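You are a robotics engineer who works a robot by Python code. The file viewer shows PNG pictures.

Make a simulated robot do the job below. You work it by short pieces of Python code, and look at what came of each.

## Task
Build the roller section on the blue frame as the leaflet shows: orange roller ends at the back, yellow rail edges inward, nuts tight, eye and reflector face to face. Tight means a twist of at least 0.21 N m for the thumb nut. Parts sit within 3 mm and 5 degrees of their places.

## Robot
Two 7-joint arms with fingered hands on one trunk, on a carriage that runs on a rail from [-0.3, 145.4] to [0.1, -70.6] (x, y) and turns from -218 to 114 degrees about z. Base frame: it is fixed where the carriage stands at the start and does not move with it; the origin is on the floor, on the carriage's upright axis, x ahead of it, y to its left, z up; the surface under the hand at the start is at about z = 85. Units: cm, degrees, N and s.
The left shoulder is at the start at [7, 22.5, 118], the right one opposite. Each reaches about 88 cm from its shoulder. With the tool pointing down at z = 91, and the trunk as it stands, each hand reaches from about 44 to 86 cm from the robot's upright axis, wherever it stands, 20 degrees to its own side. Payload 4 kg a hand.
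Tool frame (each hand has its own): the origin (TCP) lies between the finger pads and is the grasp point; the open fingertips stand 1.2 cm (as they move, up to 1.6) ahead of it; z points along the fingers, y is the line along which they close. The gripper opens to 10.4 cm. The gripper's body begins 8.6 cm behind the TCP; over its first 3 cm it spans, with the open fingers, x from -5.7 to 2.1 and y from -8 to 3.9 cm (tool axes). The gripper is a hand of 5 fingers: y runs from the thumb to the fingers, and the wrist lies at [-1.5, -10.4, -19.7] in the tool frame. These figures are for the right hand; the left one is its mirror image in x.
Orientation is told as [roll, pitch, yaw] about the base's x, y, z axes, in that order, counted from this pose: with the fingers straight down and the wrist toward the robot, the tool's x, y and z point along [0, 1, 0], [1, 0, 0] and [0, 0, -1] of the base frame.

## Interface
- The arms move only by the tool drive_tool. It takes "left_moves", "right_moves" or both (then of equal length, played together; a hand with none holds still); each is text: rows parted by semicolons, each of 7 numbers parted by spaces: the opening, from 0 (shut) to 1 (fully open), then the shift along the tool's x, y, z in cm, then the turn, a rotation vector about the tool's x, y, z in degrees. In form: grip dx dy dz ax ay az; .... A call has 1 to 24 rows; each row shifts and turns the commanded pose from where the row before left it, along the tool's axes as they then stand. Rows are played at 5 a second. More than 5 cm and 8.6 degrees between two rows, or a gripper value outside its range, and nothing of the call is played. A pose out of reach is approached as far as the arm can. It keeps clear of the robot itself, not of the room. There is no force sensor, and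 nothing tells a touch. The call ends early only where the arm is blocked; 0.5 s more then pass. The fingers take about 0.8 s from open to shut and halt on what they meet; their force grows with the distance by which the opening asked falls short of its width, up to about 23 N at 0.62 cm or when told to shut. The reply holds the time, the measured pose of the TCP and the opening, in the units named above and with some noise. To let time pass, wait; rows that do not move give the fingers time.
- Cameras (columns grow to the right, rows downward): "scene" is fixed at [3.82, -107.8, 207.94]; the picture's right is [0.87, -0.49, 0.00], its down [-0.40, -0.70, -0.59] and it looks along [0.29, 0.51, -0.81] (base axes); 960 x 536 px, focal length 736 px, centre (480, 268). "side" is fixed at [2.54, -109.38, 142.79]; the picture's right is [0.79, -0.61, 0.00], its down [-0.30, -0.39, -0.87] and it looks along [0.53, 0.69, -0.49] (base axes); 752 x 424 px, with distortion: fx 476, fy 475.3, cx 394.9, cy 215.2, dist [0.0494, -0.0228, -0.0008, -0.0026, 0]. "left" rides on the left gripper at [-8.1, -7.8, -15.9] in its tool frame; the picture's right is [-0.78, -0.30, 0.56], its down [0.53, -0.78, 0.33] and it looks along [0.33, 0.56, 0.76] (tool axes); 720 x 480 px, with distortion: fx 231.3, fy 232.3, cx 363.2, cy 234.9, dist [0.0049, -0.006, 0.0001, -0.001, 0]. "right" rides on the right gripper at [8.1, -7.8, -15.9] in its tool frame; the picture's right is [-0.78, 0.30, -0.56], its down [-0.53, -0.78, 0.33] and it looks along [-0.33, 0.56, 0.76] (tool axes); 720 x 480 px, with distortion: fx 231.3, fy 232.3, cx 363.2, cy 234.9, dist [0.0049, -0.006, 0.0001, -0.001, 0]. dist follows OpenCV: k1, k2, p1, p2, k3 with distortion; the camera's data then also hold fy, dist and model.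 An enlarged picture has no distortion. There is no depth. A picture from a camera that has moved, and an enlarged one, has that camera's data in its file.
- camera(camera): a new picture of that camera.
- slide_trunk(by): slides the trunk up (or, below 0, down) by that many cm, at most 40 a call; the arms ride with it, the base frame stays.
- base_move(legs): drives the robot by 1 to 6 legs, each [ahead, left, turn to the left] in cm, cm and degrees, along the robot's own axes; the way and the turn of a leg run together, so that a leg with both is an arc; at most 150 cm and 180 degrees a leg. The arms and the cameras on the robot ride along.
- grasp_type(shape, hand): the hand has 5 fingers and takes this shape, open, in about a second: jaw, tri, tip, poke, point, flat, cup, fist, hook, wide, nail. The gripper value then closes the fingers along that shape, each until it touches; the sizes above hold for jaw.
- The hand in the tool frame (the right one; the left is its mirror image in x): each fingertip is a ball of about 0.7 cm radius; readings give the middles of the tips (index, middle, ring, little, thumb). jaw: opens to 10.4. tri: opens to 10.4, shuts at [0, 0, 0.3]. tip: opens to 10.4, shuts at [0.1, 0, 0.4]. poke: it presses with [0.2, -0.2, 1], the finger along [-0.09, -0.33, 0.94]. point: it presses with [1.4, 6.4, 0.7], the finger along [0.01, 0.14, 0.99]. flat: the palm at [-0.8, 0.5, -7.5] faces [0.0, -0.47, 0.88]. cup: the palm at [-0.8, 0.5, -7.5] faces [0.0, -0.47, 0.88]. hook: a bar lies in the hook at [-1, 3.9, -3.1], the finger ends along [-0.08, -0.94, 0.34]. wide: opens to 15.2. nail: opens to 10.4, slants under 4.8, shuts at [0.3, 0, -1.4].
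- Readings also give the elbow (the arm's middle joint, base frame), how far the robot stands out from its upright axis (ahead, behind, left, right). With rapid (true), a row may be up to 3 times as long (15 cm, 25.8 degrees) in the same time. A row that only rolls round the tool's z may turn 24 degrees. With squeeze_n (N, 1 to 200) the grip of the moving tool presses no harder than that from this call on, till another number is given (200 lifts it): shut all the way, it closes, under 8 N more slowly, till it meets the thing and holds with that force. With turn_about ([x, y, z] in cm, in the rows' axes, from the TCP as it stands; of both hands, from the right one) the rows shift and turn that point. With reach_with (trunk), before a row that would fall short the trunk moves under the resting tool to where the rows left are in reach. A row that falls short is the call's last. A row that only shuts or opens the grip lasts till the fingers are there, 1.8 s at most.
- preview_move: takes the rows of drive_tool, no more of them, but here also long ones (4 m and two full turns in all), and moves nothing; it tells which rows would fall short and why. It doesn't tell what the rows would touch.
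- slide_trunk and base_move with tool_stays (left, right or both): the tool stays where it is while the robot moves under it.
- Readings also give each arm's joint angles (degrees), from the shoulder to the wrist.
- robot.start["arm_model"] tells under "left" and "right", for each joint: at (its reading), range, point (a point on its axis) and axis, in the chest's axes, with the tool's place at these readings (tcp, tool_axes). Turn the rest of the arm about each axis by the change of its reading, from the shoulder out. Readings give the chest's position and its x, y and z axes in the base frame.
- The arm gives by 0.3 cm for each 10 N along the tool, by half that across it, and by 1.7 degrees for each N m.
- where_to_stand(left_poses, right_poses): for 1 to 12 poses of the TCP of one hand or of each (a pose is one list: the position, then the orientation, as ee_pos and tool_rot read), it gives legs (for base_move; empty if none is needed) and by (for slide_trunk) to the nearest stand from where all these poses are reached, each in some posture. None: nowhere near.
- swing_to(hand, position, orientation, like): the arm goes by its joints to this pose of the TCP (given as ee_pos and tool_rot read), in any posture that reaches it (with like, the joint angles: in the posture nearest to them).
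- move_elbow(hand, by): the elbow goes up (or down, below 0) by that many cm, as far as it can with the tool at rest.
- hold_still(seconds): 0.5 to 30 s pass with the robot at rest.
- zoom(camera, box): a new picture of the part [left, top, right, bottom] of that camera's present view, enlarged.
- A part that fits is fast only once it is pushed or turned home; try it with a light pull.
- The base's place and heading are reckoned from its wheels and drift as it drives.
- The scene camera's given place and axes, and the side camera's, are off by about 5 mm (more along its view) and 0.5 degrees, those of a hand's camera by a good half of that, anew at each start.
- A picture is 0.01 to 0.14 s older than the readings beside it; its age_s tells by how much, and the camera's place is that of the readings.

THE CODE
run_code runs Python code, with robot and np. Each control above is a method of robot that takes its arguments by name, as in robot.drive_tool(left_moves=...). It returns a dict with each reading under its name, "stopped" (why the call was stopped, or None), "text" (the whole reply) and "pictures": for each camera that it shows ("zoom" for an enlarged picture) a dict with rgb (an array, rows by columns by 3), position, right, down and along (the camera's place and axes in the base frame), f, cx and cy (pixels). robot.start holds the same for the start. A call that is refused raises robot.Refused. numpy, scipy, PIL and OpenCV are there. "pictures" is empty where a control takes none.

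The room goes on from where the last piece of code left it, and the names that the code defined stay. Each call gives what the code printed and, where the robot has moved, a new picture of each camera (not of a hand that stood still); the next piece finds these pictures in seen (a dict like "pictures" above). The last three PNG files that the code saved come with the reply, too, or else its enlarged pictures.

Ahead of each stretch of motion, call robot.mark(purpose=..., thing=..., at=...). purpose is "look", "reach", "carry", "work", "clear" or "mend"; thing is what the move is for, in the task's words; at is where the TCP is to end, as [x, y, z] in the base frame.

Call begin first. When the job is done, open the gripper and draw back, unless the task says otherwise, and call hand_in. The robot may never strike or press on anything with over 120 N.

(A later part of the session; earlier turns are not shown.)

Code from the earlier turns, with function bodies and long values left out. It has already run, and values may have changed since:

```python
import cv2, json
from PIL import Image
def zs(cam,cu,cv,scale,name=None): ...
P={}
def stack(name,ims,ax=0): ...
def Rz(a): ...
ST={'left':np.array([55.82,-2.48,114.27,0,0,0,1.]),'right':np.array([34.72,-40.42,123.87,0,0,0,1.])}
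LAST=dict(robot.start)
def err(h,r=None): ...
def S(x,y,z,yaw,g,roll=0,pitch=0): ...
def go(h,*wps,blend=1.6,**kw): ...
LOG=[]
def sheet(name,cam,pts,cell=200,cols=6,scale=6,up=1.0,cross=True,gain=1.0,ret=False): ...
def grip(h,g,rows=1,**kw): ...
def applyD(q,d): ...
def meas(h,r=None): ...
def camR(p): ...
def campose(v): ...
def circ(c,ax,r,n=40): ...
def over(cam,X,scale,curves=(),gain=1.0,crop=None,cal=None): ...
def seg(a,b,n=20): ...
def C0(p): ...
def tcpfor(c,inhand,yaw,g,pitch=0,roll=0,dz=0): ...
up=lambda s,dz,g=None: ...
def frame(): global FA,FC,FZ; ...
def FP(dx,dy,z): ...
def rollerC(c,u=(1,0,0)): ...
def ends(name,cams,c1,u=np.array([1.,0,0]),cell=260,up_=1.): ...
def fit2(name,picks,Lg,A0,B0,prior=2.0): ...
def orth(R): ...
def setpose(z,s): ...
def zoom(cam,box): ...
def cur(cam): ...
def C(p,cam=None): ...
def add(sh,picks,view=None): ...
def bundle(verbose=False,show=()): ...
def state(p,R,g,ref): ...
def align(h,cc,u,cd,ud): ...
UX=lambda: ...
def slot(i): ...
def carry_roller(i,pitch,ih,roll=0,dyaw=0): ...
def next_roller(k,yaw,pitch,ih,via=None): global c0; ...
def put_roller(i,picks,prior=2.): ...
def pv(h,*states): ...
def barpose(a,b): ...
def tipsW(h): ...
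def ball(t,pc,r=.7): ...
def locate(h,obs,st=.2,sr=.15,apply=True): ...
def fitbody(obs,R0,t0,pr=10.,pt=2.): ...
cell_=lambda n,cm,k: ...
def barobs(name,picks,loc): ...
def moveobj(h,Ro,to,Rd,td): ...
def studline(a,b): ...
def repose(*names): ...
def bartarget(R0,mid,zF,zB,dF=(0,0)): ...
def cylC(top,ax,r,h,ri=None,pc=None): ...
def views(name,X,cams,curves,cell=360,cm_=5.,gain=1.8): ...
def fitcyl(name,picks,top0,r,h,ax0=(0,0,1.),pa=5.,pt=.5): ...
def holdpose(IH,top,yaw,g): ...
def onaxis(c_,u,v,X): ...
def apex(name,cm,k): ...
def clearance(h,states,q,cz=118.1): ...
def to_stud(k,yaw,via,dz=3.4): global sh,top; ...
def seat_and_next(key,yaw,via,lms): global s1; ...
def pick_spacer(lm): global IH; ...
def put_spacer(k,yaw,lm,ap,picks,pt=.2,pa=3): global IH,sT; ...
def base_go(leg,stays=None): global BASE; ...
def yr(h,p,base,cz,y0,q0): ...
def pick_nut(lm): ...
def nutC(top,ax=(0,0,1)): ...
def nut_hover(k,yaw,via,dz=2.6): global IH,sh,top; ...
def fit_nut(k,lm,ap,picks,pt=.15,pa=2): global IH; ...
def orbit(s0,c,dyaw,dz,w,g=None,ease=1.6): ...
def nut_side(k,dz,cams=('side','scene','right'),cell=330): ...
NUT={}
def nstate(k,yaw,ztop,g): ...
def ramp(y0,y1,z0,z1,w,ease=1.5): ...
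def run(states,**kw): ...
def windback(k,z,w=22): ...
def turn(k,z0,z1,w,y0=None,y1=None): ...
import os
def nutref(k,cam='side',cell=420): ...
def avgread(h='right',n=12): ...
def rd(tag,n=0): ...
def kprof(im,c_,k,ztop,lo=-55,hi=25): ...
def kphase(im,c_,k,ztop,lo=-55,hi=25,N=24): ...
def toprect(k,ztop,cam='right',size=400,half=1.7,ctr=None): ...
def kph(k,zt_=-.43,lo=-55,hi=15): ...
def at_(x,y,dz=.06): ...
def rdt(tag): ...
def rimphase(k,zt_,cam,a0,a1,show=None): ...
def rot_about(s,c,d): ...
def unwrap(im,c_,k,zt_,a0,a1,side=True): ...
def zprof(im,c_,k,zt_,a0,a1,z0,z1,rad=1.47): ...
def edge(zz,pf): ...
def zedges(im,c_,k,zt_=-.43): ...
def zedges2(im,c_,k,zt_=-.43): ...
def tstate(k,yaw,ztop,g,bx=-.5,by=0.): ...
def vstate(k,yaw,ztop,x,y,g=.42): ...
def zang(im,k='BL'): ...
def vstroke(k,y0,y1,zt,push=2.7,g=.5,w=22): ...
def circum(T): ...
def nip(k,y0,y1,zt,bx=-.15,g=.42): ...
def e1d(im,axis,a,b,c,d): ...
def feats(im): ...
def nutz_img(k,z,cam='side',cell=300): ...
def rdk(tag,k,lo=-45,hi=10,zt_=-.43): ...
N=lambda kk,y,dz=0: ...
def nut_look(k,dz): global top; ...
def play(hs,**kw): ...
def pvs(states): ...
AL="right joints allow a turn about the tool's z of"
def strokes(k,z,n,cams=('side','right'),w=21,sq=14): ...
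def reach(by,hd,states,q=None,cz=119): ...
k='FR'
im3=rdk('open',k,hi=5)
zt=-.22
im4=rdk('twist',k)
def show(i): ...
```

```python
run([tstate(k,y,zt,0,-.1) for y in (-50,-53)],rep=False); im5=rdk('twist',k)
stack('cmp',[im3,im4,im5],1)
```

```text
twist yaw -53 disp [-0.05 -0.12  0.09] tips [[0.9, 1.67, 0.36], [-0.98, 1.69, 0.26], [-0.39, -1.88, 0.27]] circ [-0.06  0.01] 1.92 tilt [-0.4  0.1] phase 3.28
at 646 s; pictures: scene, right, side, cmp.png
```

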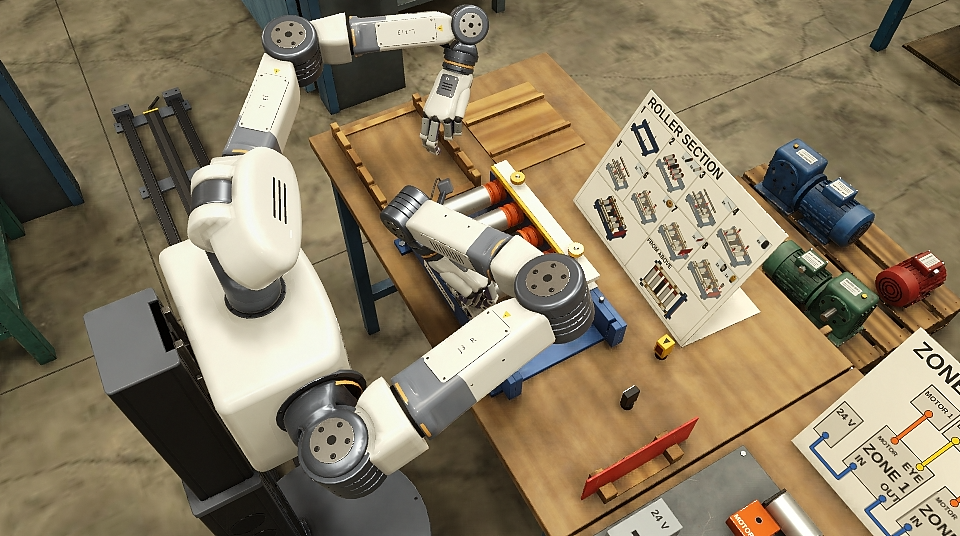

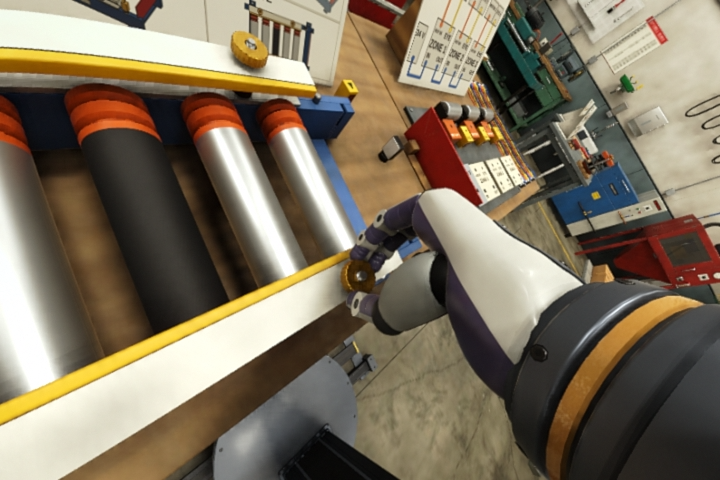

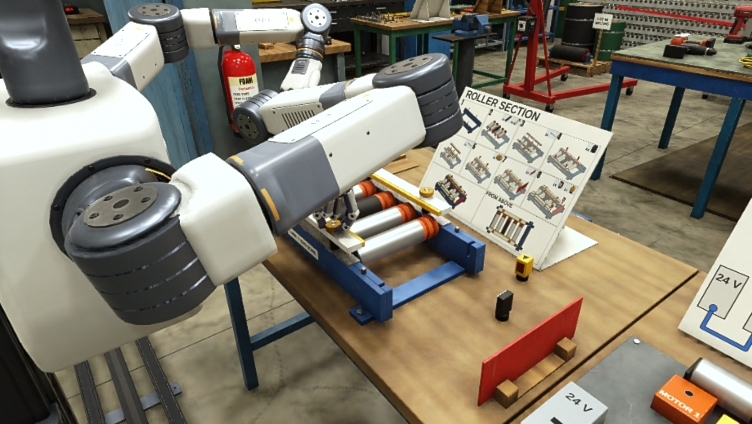

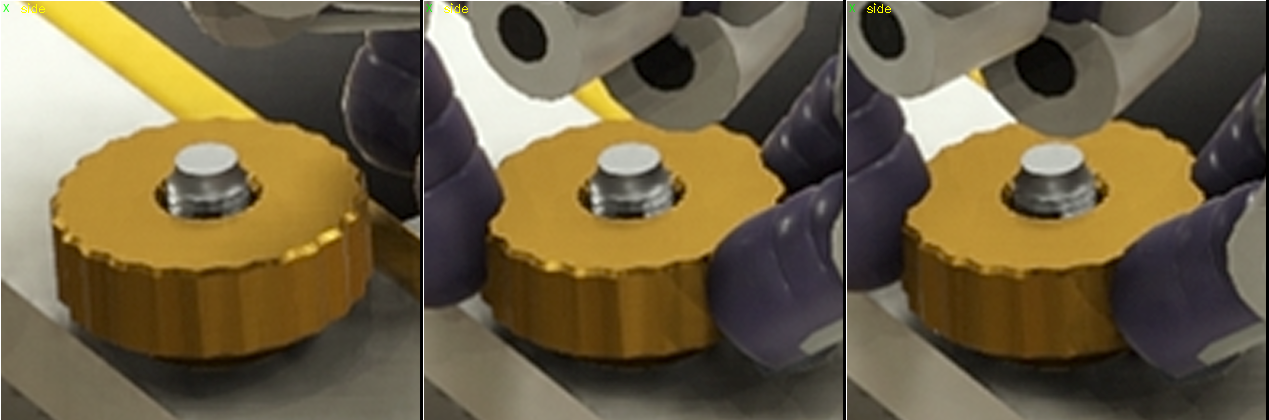

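```python
print(LAST[AL])
run([tstate(k,y,zt,0,-.1) for y in (-56,-59)],rep=False); im6=rdk('twist',k); print(LAST[AL])
stack('cmp',[im4,im5,im6],1)
```

```text
[30.0, -320.0]
twist yaw -59 disp [0.19 0.1  0.15] tips [[0.78, 1.38, 0.32], [-1.03, 1.61, 0.33], [1.58, -1.02, 0.01]] circ [-0.36 -0.33] 2.06 tilt [0.6 0.4] phase -3.65
[10.0, -330.0]
at 647 s; pictures: scene, right, side, cmp.png
```

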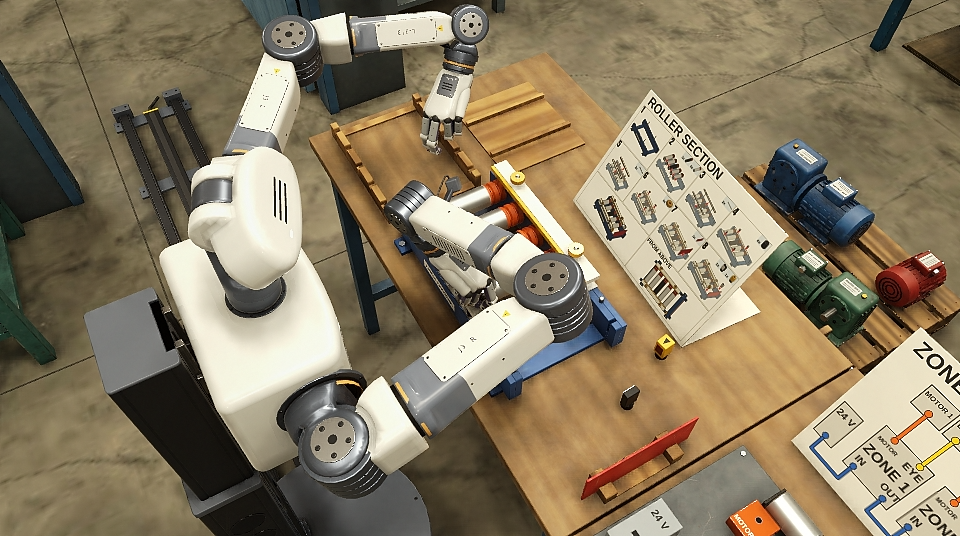

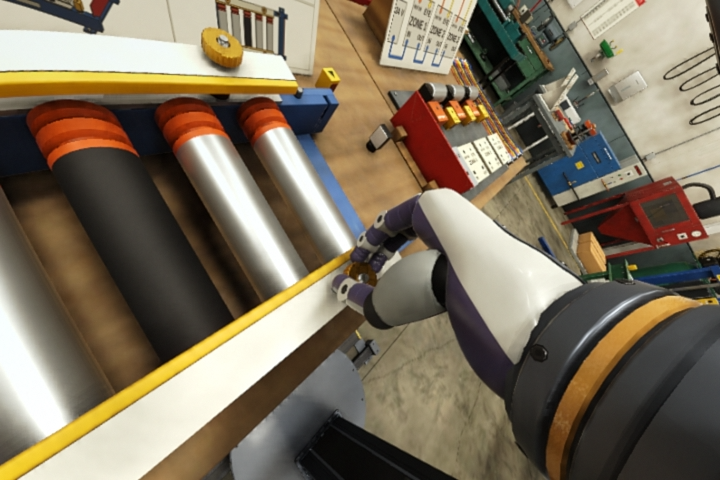

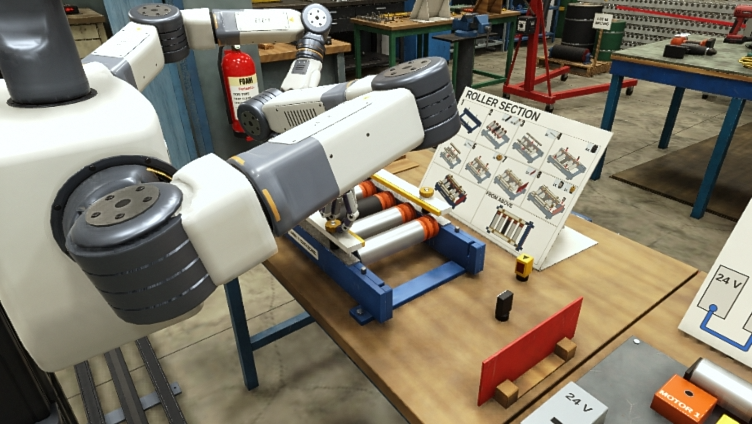

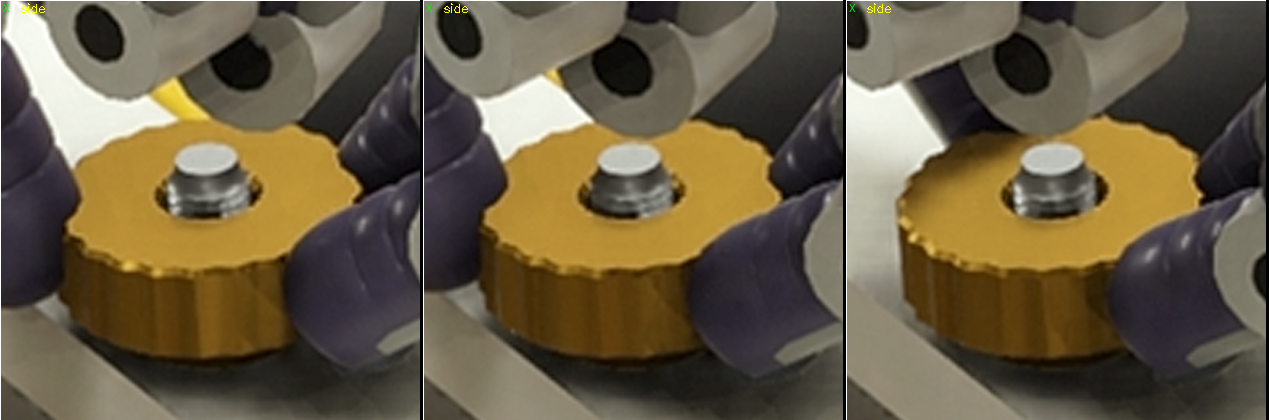

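```python
s=ST['right'].copy()
rows=[up(s,.6,.42),up(s,1.6,.42)]+[tstate(k,y,z_,.42,-.1) for y,z_ in ramp(-59,-7,zt+1.9,zt,16)]
run(rows,rep=False); im7=rdk('open',k,hi=5)
sheet('lm','right',['sBR','pB','sFR'],cell=300,cols=4,up=1.5)
```

```text
refused: row 4 steps farther than a row can; nothing moved
open yaw -7 disp [-0.02 -0.1   0.24] tips [[0.94, 2.94, 0.42], [-0.9, 2.88, 0.37], [0.1, -3.02, 0.34]] circ [0.11 0.02] 3.04 tilt [0.2 0.1] phase -3.56
at 649 s; pictures: scene, right, side, lm.png
```

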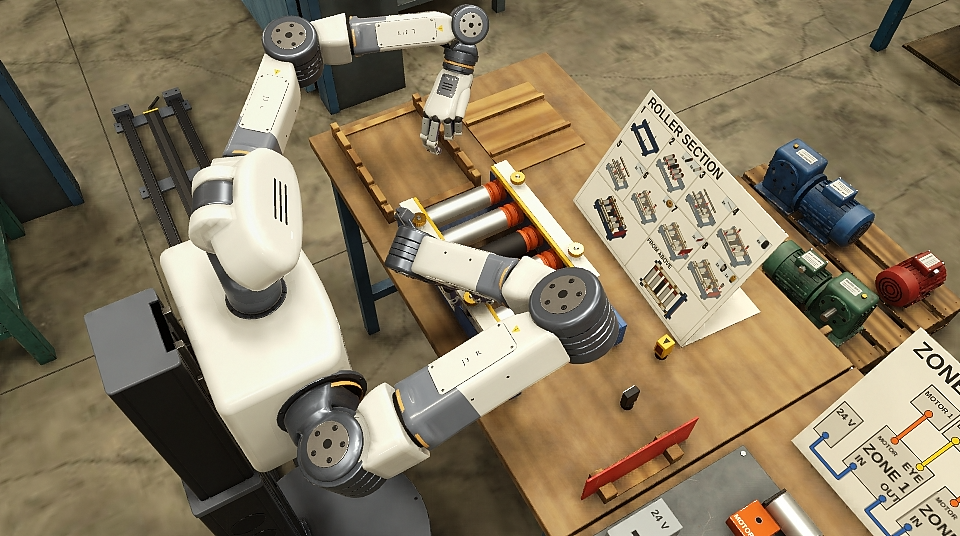

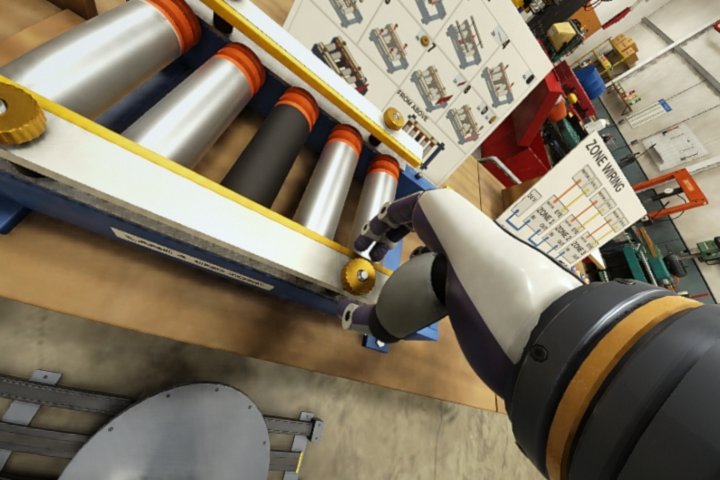

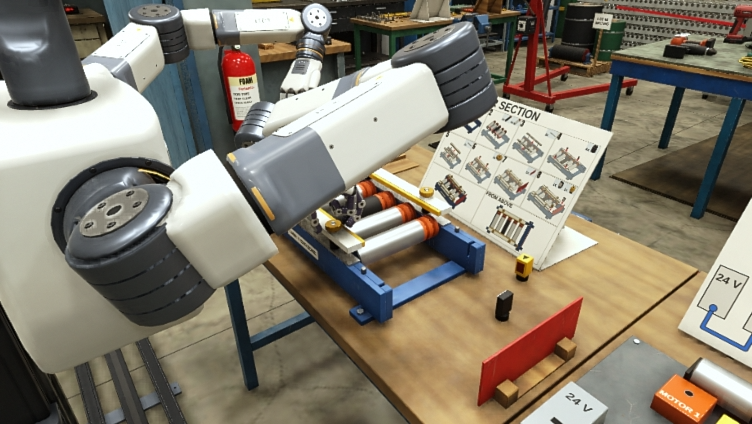

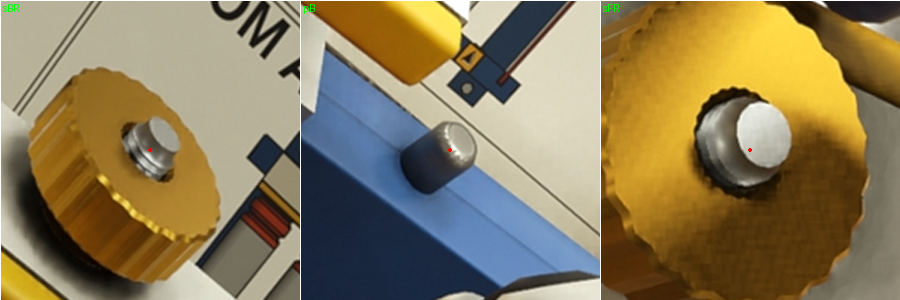

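```python
import glob
fs=sorted(glob.glob('**/*.png',recursive=True),key=os.path.getmtime)
nf=sorted([f for f in fs if f[0].isdigit()],key=lambda f:int(f.split('_')[0].split('.')[0]) if f.split('_')[0].isdigit() else 0)
print([f for f in fs if 'zoom' in f][-5:], nf[-70:])
```

```text
['pics/640_zoom.png', 'pics/031_zoom.png', 'pics/542_zoom.png', 'pics/1538_zoom.png', 'pics/123_zoom.png'] []
at 649 s; pictures: none, as the robot has not moved
```

```python
import re
nf=sorted(glob.glob('pics/*.png'),key=lambda f:int(re.findall(r'\d+',f)[0]))
print([os.path.basename(f) for f in nf[-55:]])
```

```text
['2196_right.png', '2196_side.png', '2196_left.png', '2196_scene.png', '2197_right.png', '2198_zoom.png', '2199_zoom.png', '2200_zoom.png', '2201_zoom.png', '2202_side.png', '2203_zoom.png', '2205_side.png', '2206_side.png', '2207_zoom.png', '2208_right.png', '2209_zoom.png', '2210_zoom.png', '2211_zoom.png', '2212_zoom.png', '2213_right.png', '2213_scene.png', '2213_left.png', '2213_side.png', '2215_side.png', '2216_side.png', '2217_zoom.png', '2218_side.png', '2218_right.png', '2218_left.png', '2218_scene.png', '2220_side.png', '2221_side.png', '2222_zoom.png', '2223_right.png', '2223_left.png', '2223_scene.png', '2223_side.png', '2225_side.png', '2226_side.png', '2227_zoom.png', '2228_right.png', '2228_side.png', '2228_scene.png', '2228_left.png', '2231_side.png', '2232_side.png', '2233_zoom.png', '2234_right.png', '2235_zoom.png', '2236_zoom.png', '2237_zoom.png', '2238_right.png', '2238_side.png', '2238_left.png', '2238_scene.png']
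at 649 s; pictures: none, as the robot has not moved
```

```python
a=np.array(Image.open('pics/2211_zoom.png').convert('RGB')); b=np.array(Image.open('pics/2237_zoom.png').convert('RGB'))
print(a.shape)
def enh(a):
    g=a.astype(float).mean(2); h=g/cv2.GaussianBlur(g,(0,0),10); return np.clip(128+(h-1)*900,0,255).astype(np.uint8)
cr=lambda x:cv2.resize(x[110:380,230:500],None,fx=2.4,fy=2.4,interpolation=cv2.INTER_CUBIC)
Image.fromarray(np.vstack([np.hstack([cr(a),cr(b)]),np.hstack([np.dstack([cr(enh(a))]*3),np.dstack([cr(enh(b))]*3)])])).save('tx.png')
```

```text
(482, 720, 3)
at 649 s; pictures: tx.png
```

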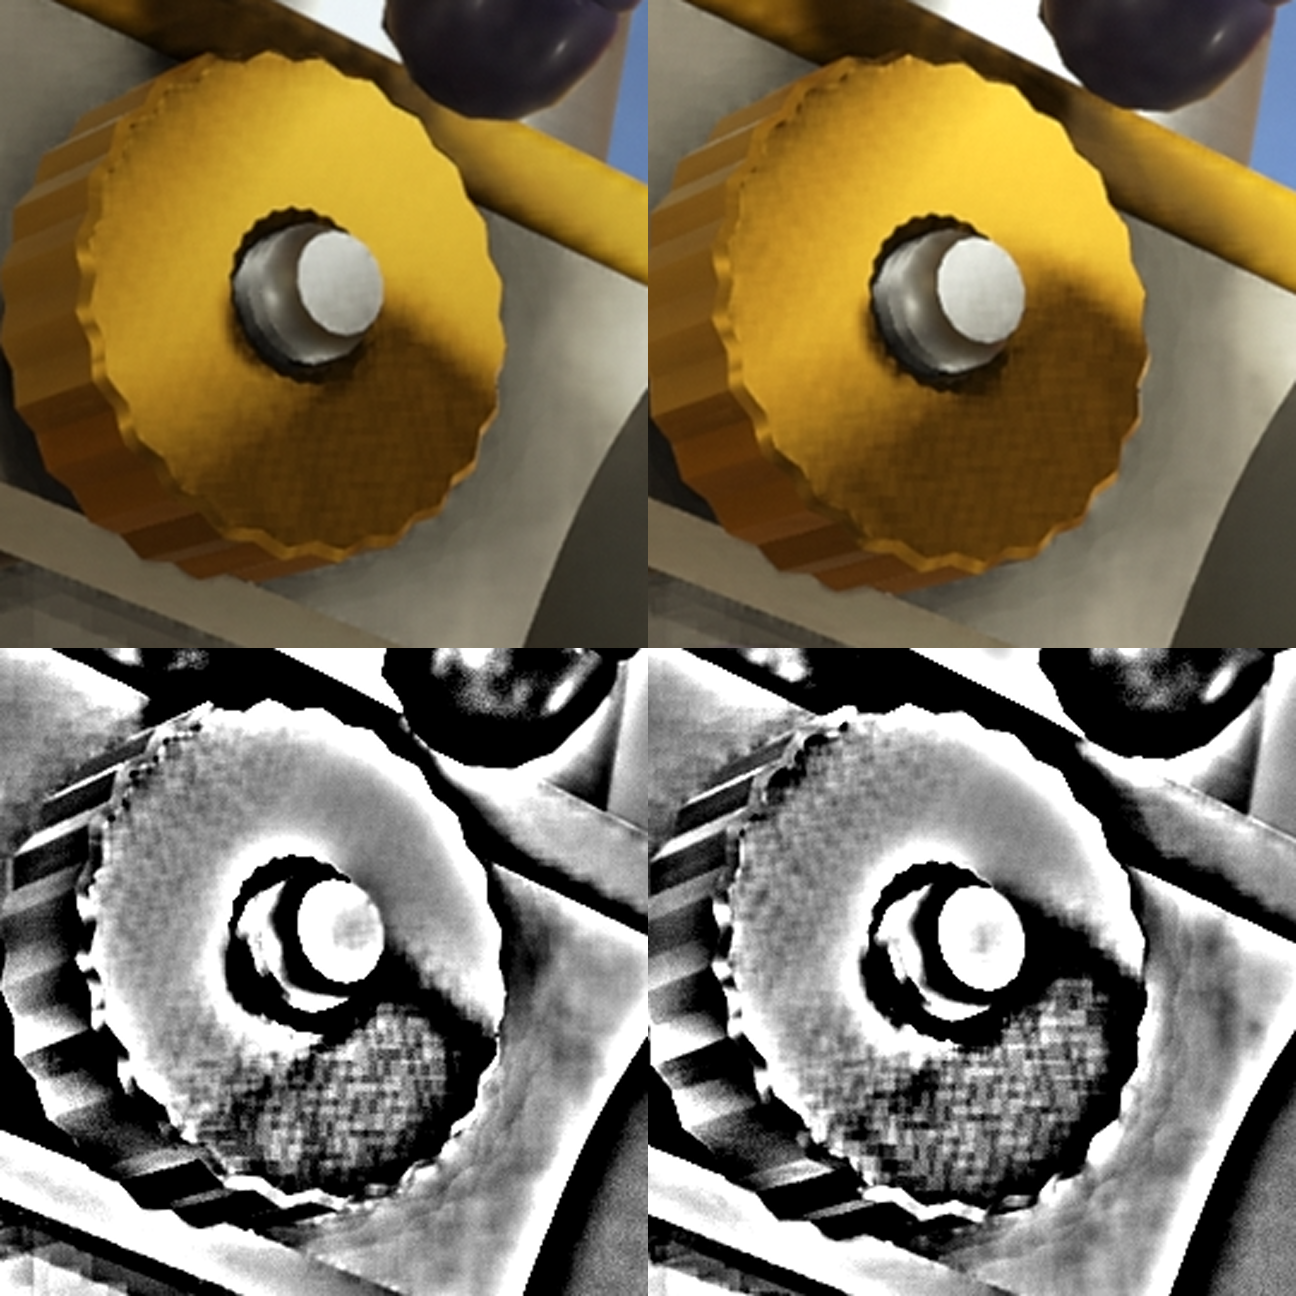

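```python
x=locate('right',[('lm',{'sBR':(163,132),'pB':(456,137),'sFR':(764,134)})],st=.3,sr=.25,apply=False)
zt=-.22+np.clip(-x[2]-.18,0,.2); print(zt)
imsT=[im7]
run([tstate(k,-7,zt,0,-.1)]+[tstate(k,y,zt,0,-.1) for y in (-10,-15,-19)],rep=False,squeeze_n=200); imsT.append(rdk('twist',k))
for ys in [(-23,-27),(-31,-35),(-38,-42)]:
    run([tstate(k,y,zt,0,-.1) for y in ys],rep=False); imsT.append(rdk('twist',k))
stack('cmp',[i[60:400,20:400] for i in imsT],1)
```

```text
locate right [-0.12 -0.01 -0.2  -0.23  0.12 -0.04] res [-2.  0.  2.  0.  0. -1.]
-0.19647703363419833
twist yaw -19 disp [ 0.12 -0.17  0.11] tips [[0.9, 1.66, 0.3], [-0.83, 1.84, 0.41], [-0.24, -1.86, 0.28]] circ [-0.14  0.05] 1.92 tilt [-0.1  0.2] phase -3.6
twist yaw -27 disp [ 0.06 -0.15  0.11] tips [[0.81, 1.64, 0.31], [-0.67, 1.72, 0.36], [-0.44, -1.94, 0.21]] circ [-0.02 -0.08] 1.91 tilt [-0.1 -0.2] phase -4.22
twist yaw -35 disp [-0.21 -0.12  0.17] tips [[0.88, 1.64, 0.32], [-0.96, 1.59, 0.34], [-0.44, -1.94, 0.21]] circ [ 0.01 -0.07] 1.92 tilt [-0.1 -0.3] phase -7.13
twist yaw -42 disp [-0.24 -0.1   0.15] tips [[0.85, 1.71, 0.4], [-0.96, 1.59, 0.34], [0.57, -1.98, 0.33]] circ [ 0.06 -0.09] 1.96 tilt [-0.2 -0.5] phase -7.02
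at 654 s; pictures: scene, right, side, cmp.png
```

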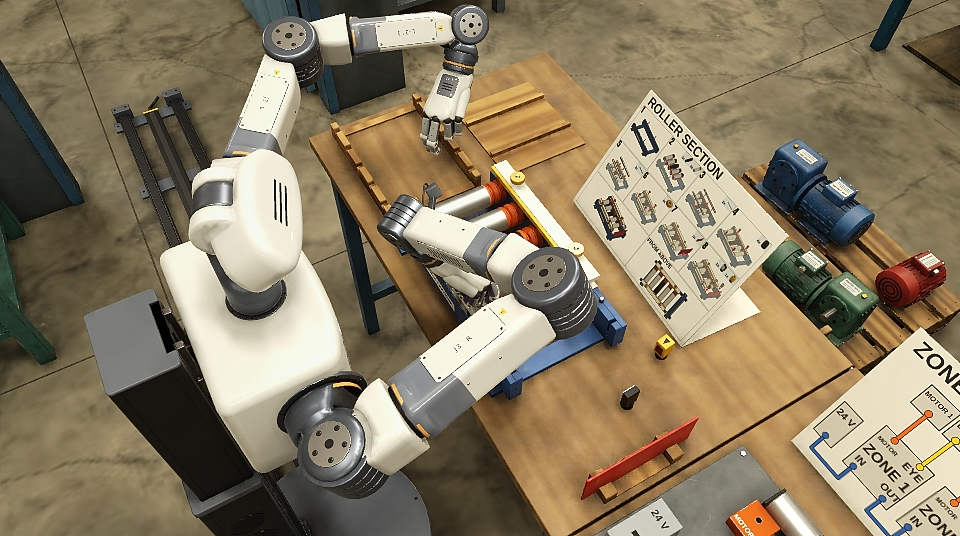

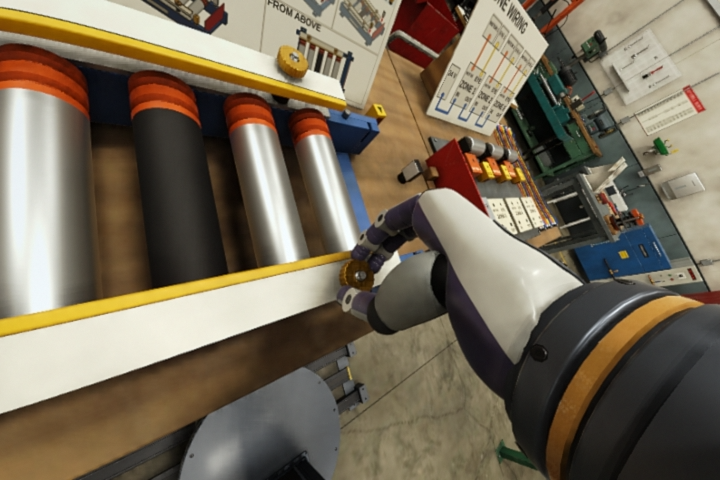

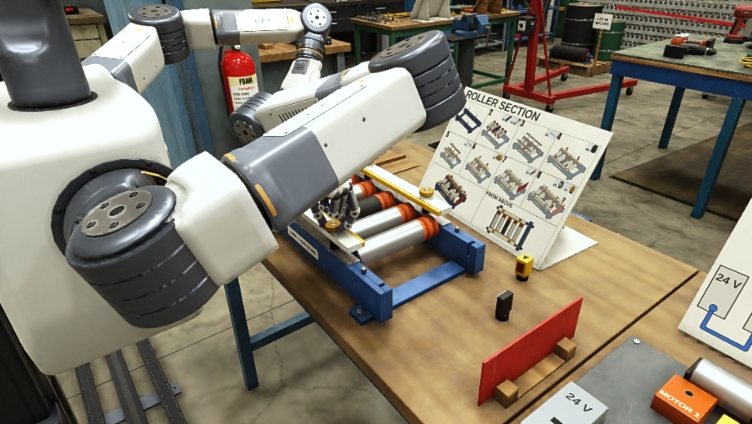

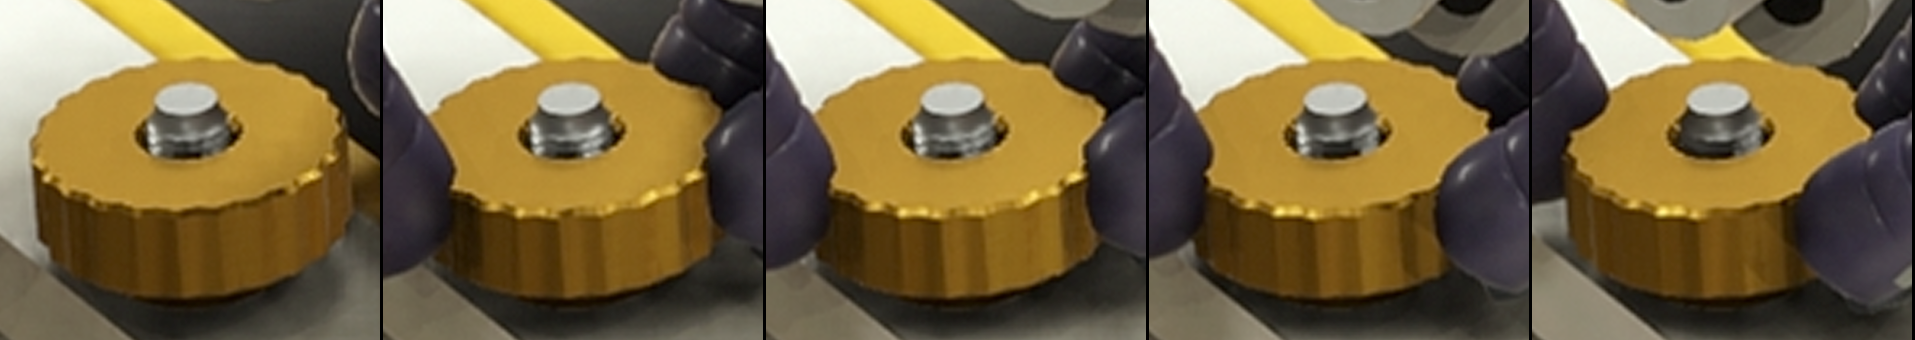

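```python
PC=(P['plF']+P['plB'])/2; print(PC,P['plF'],P['plB'])
s=ST['right'].copy()
W=[up(s,3,.42),S(45,-60,102.5,25,.42),S(PC[0],PC[1],98.5,90,.42),S(PC[0],PC[1],92.6,90,.42),S(PC[0],PC[1],103,90,.42),S(51.05,-56.1,103,90,.42),S(51.05,-56.1,96,90,.42)]
print(pv('right',*W))
```

```text
[ 51.066 -79.607  94.082] [ 39.796 -79.577  94.082] [ 62.336 -79.636  94.082]
per 3: every row is in reach
at 654 s; pictures: scene, side
```

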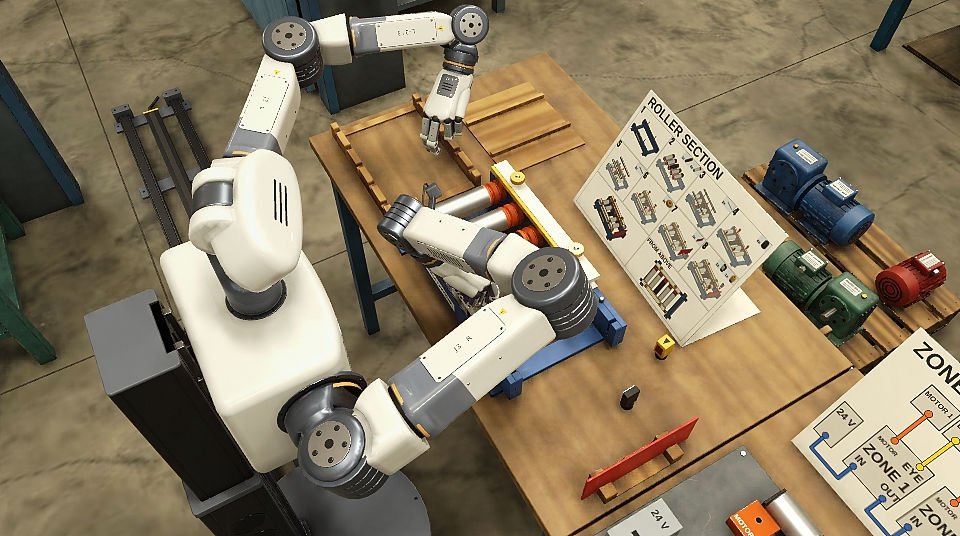

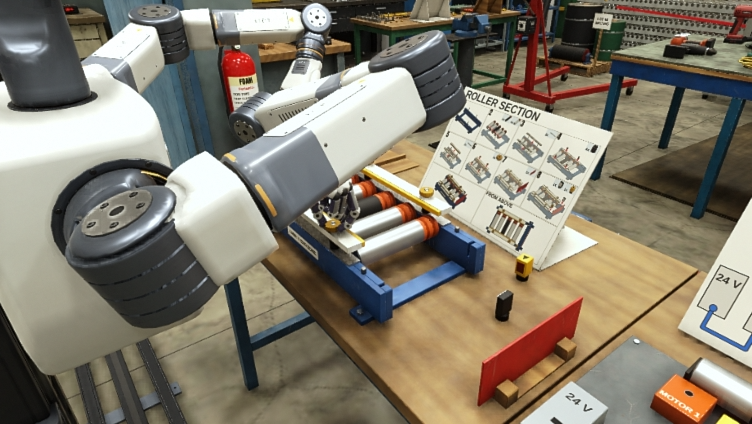

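```python
a=zs('scene',690,255,5.5); b=zs('side',520,205,5); c=zs('side',420,280,4.5)
stack('l1',[a['rgb']],1); stack('l2',[b['rgb']],1); stack('l3',[c['rgb']],1)
```

```text
at 654 s; pictures: l1.png, l2.png, l3.png
```

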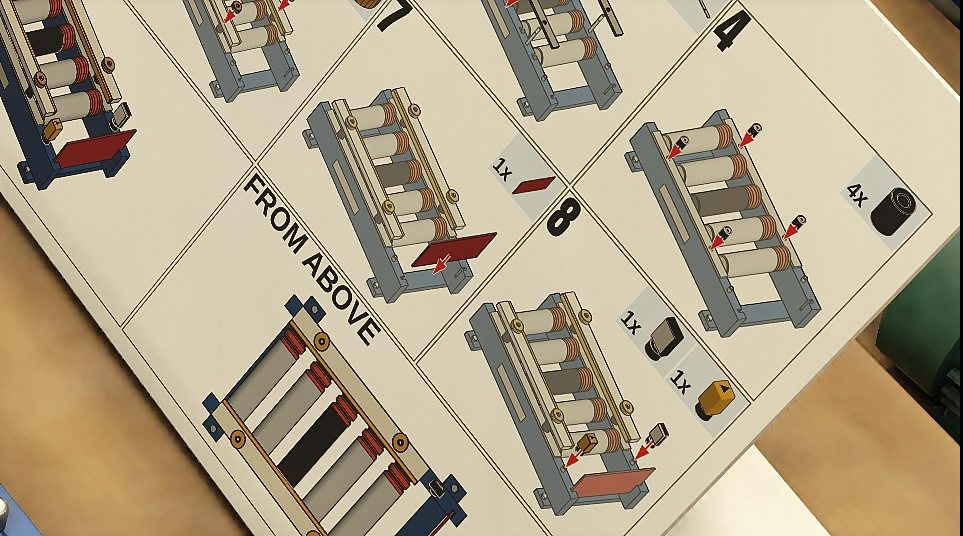

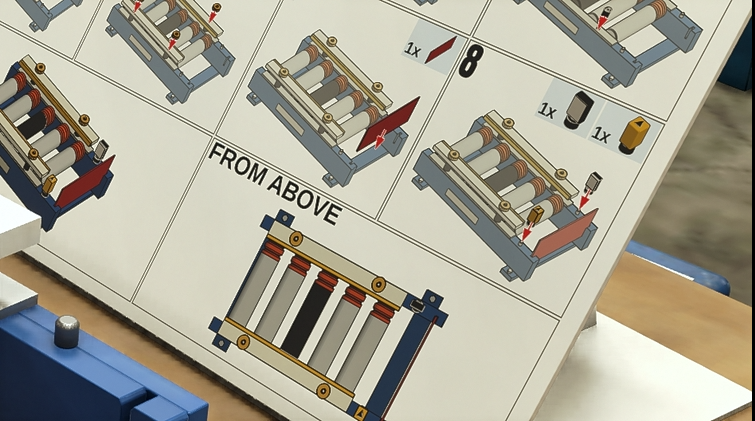

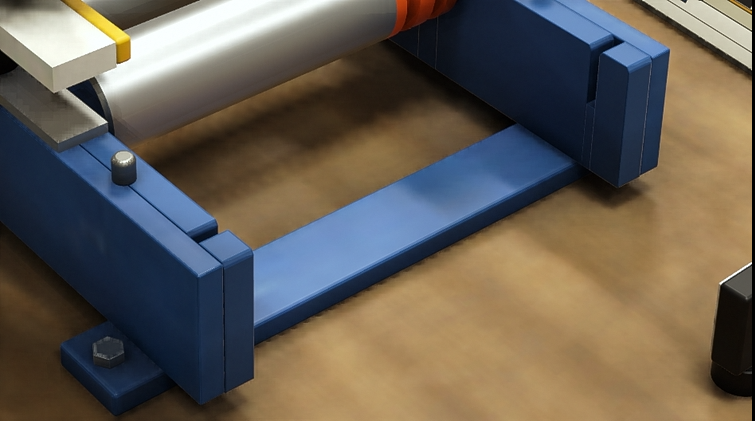

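```python
robot.mark(purpose='clear',thing='front right thumb nut',at=[39.7,-41.8,101.3])
s=ST['right'].copy()
run([up(s,.6,.42),up(s,1.6,.42),up(s,3,.42)],rep=False); rdk('free',k)
robot.mark(purpose='reach',thing='red end plate',at=[51.07,-79.6,92.6])
go('right',S(44.5,-58,102.5,15,.42),S(PC[0],PC[1],99.5,84,.42),S(PC[0],PC[1],96.8,90,.42))
sheet('lm','right',['sFR','sBR','pF','pB','plF','plB','eye','boltFR','sBL'],cell=300,cols=4,up=1.5)
print(LAST[AL],LAST['right_elbow'])
```

```text
free yaw -42 disp [-0.02  0.03  0.19] tips [[0.74, 2.91, 0.4], [-0.94, 2.83, 0.45], [0.08, -2.98, 0.3]] circ [0.04 0.01] 2.99 tilt [0.2 0. ] phase -6.97
right [50.96, -79.58, 96.79] [-0.1, 0.1, 89.9] err [-0.11  0.03 -0.01] [-0.1 -0.1 -0.1] gap 4.4 q [ 104   68 -112   88  132  -71  -80] t 659.1 cz 118.76
[220.0, -110.0] [21.69, -98.23, 121.53]
at 659 s; pictures: scene, right, side, lm.png
```

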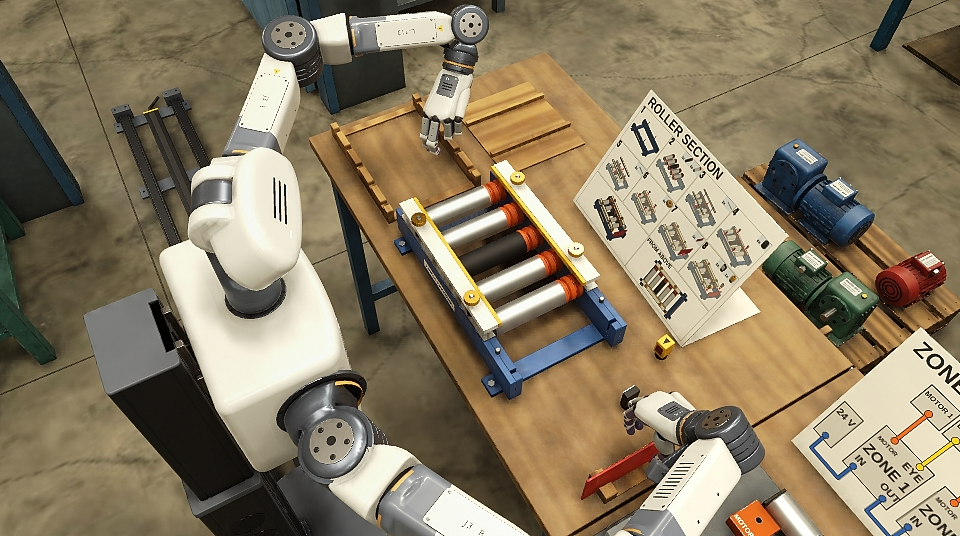

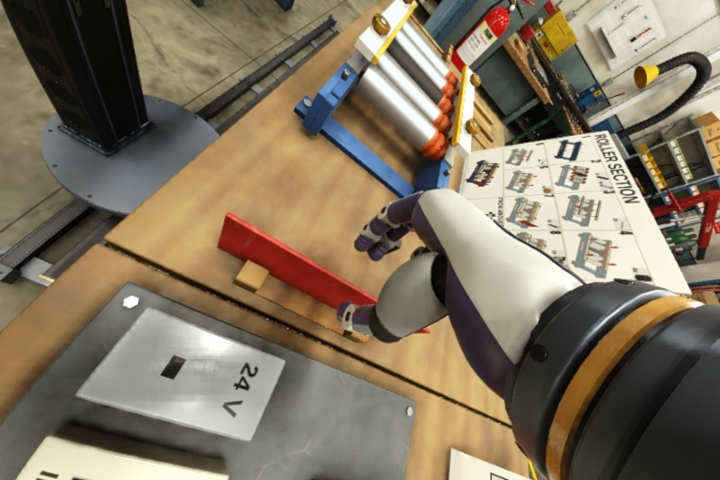

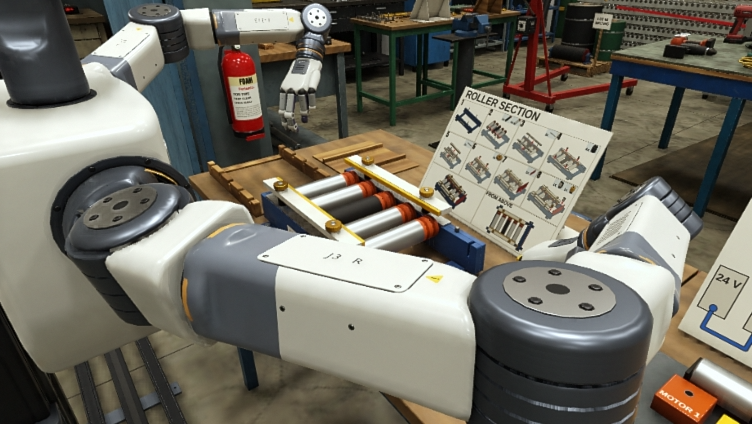

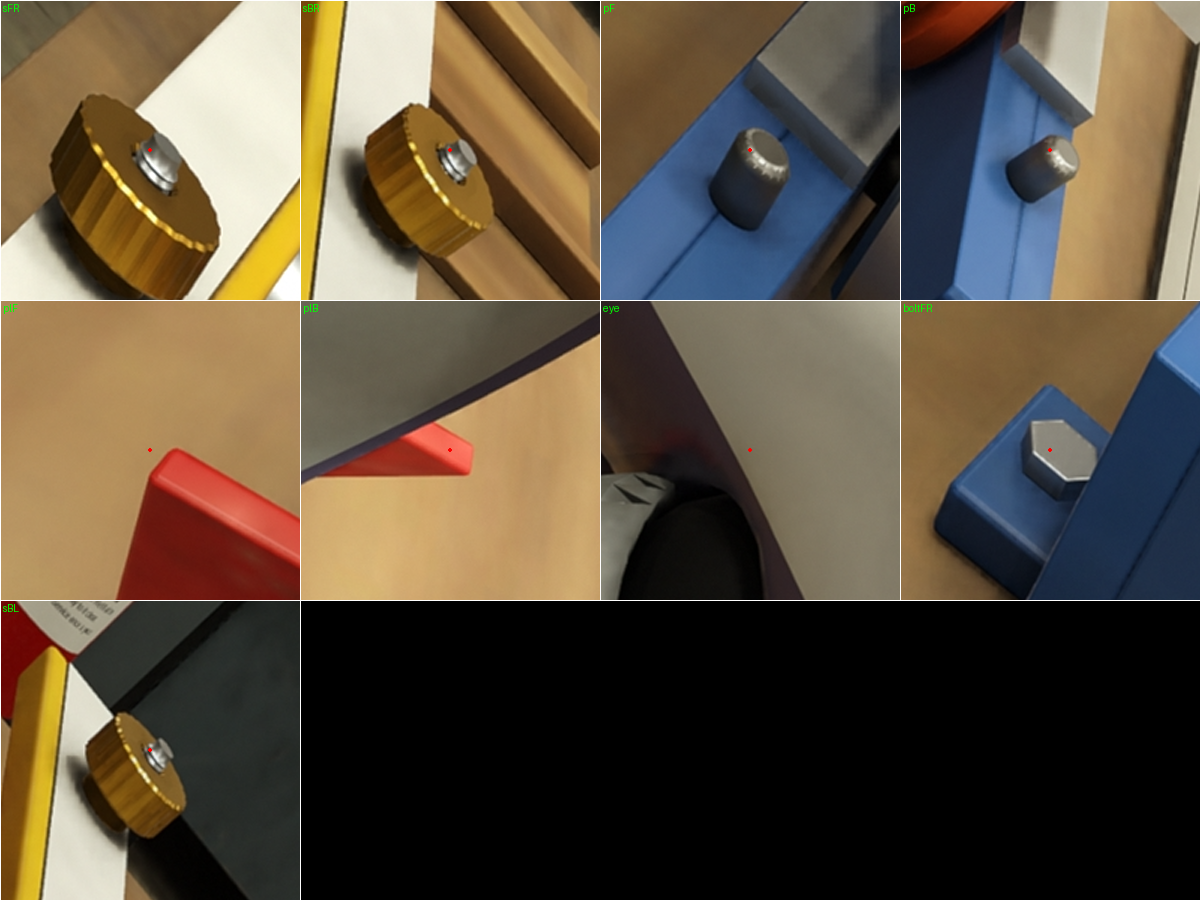

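```python
x=locate('right',[('lm',{'sFR':(168,148),'sBR':(466,154),'pF':(767,148),'pB':(1064,153),'plF':(165,463),'plB':(472,459),'boltFR':(1062,450),'sBL':(167,748)})],st=.3,sr=.3)
print(ST['right'])
SLy=FC[1]-25.05
def slot(x0,x1,y=SLy,w=.57): return [[x0,y-w/2,FZ],[x1,y-w/2,FZ],[x0,y+w/2,FZ],[x1,y+w/2,FZ]]
views('v1',[40.3,SLy,FZ],['right','scene'],[slot(39.6,41.0)],cell=420,cm_=5,gain=1.6)
views('v2',[61.8,SLy,FZ],['right','scene','side'],[slot(61.1,62.5)],cell=420,cm_=5,gain=1.6)
print(FC,FZ,SLy)
```

```text
locate right [-0.18  0.08 -0.15 -0.14 -0.03  0.05] res [-0. -1.  1. -2. -1.  1.  1.  0.  3. -2. -3.  4.  1. -0. -2.  1.]
[ 50.881 -79.526  96.652  -0.027   0.141  90.045   0.42 ]
[ 51.016 -31.01   98.554] 92.50419024037919 -56.060408111507
at 659 s; pictures: v1.png, v2.png
```

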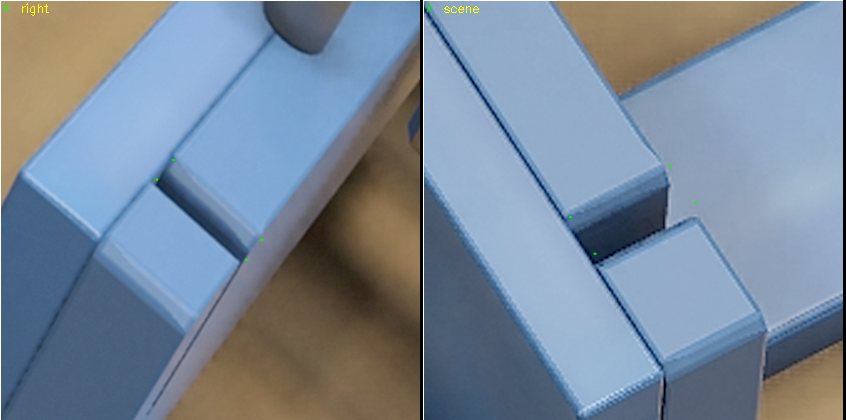

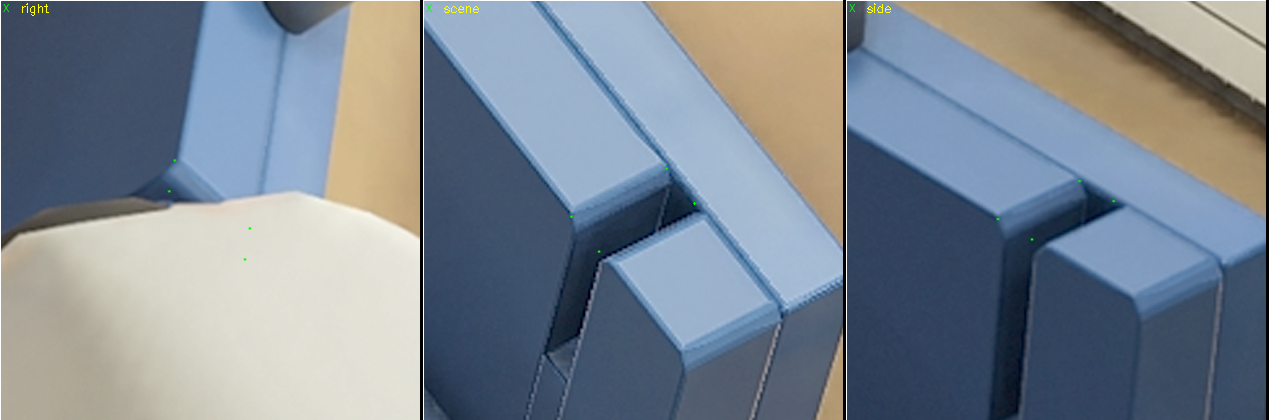

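```python
SLy=-56.09
go('right',(S(51.05,-79.57,92.75,89.9,.3),2.5))
r=grip('right',0,squeeze_n=200,tips=True)
print(LAST['right_fingertips'],LAST['right_finger_gap'],err('right'))
sheet('lm','right',['sFR','sBR','pF','pB','plF','plB','boltFR','sBL'],cell=300,cols=4,up=1.5)
```

```text
right [51.06, -79.64, 92.7] [0.0, 0.0, 89.9] err [ 0.01 -0.07 -0.05] [0. 0. 0.] gap 2.93 q [  99   67 -112   86  132  -68  -83] t 660.4 cz 117.87
right [51.02, -79.61, 92.65] [-0.1, 0.0, 89.9] err [-0.03 -0.04 -0.1 ] [-0.  -0.1 -0. ] gap 0.01 q [  99   67 -112   86  132  -68  -83] t 662.5 cz 117.87
   tips [[0.59, 0.35, 0.35], [-1.02, 0.4, 0.35], [-2.48, -0.7, -6.23], [-3.58, -0.7, -6.75], [0.0, -0.95, 0.31]]
[[0.59, 0.35, 0.35], [-1.02, 0.4, 0.35], [-2.48, -0.7, -6.23], [-3.58, -0.7, -6.75], [0.0, -0.95, 0.31]] 0.01 (array([-0.03, -0.04, -0.1 ]), array([-0. , -0.1, -0. ]))
at 662 s; pictures: scene, right, side, lm.png
```

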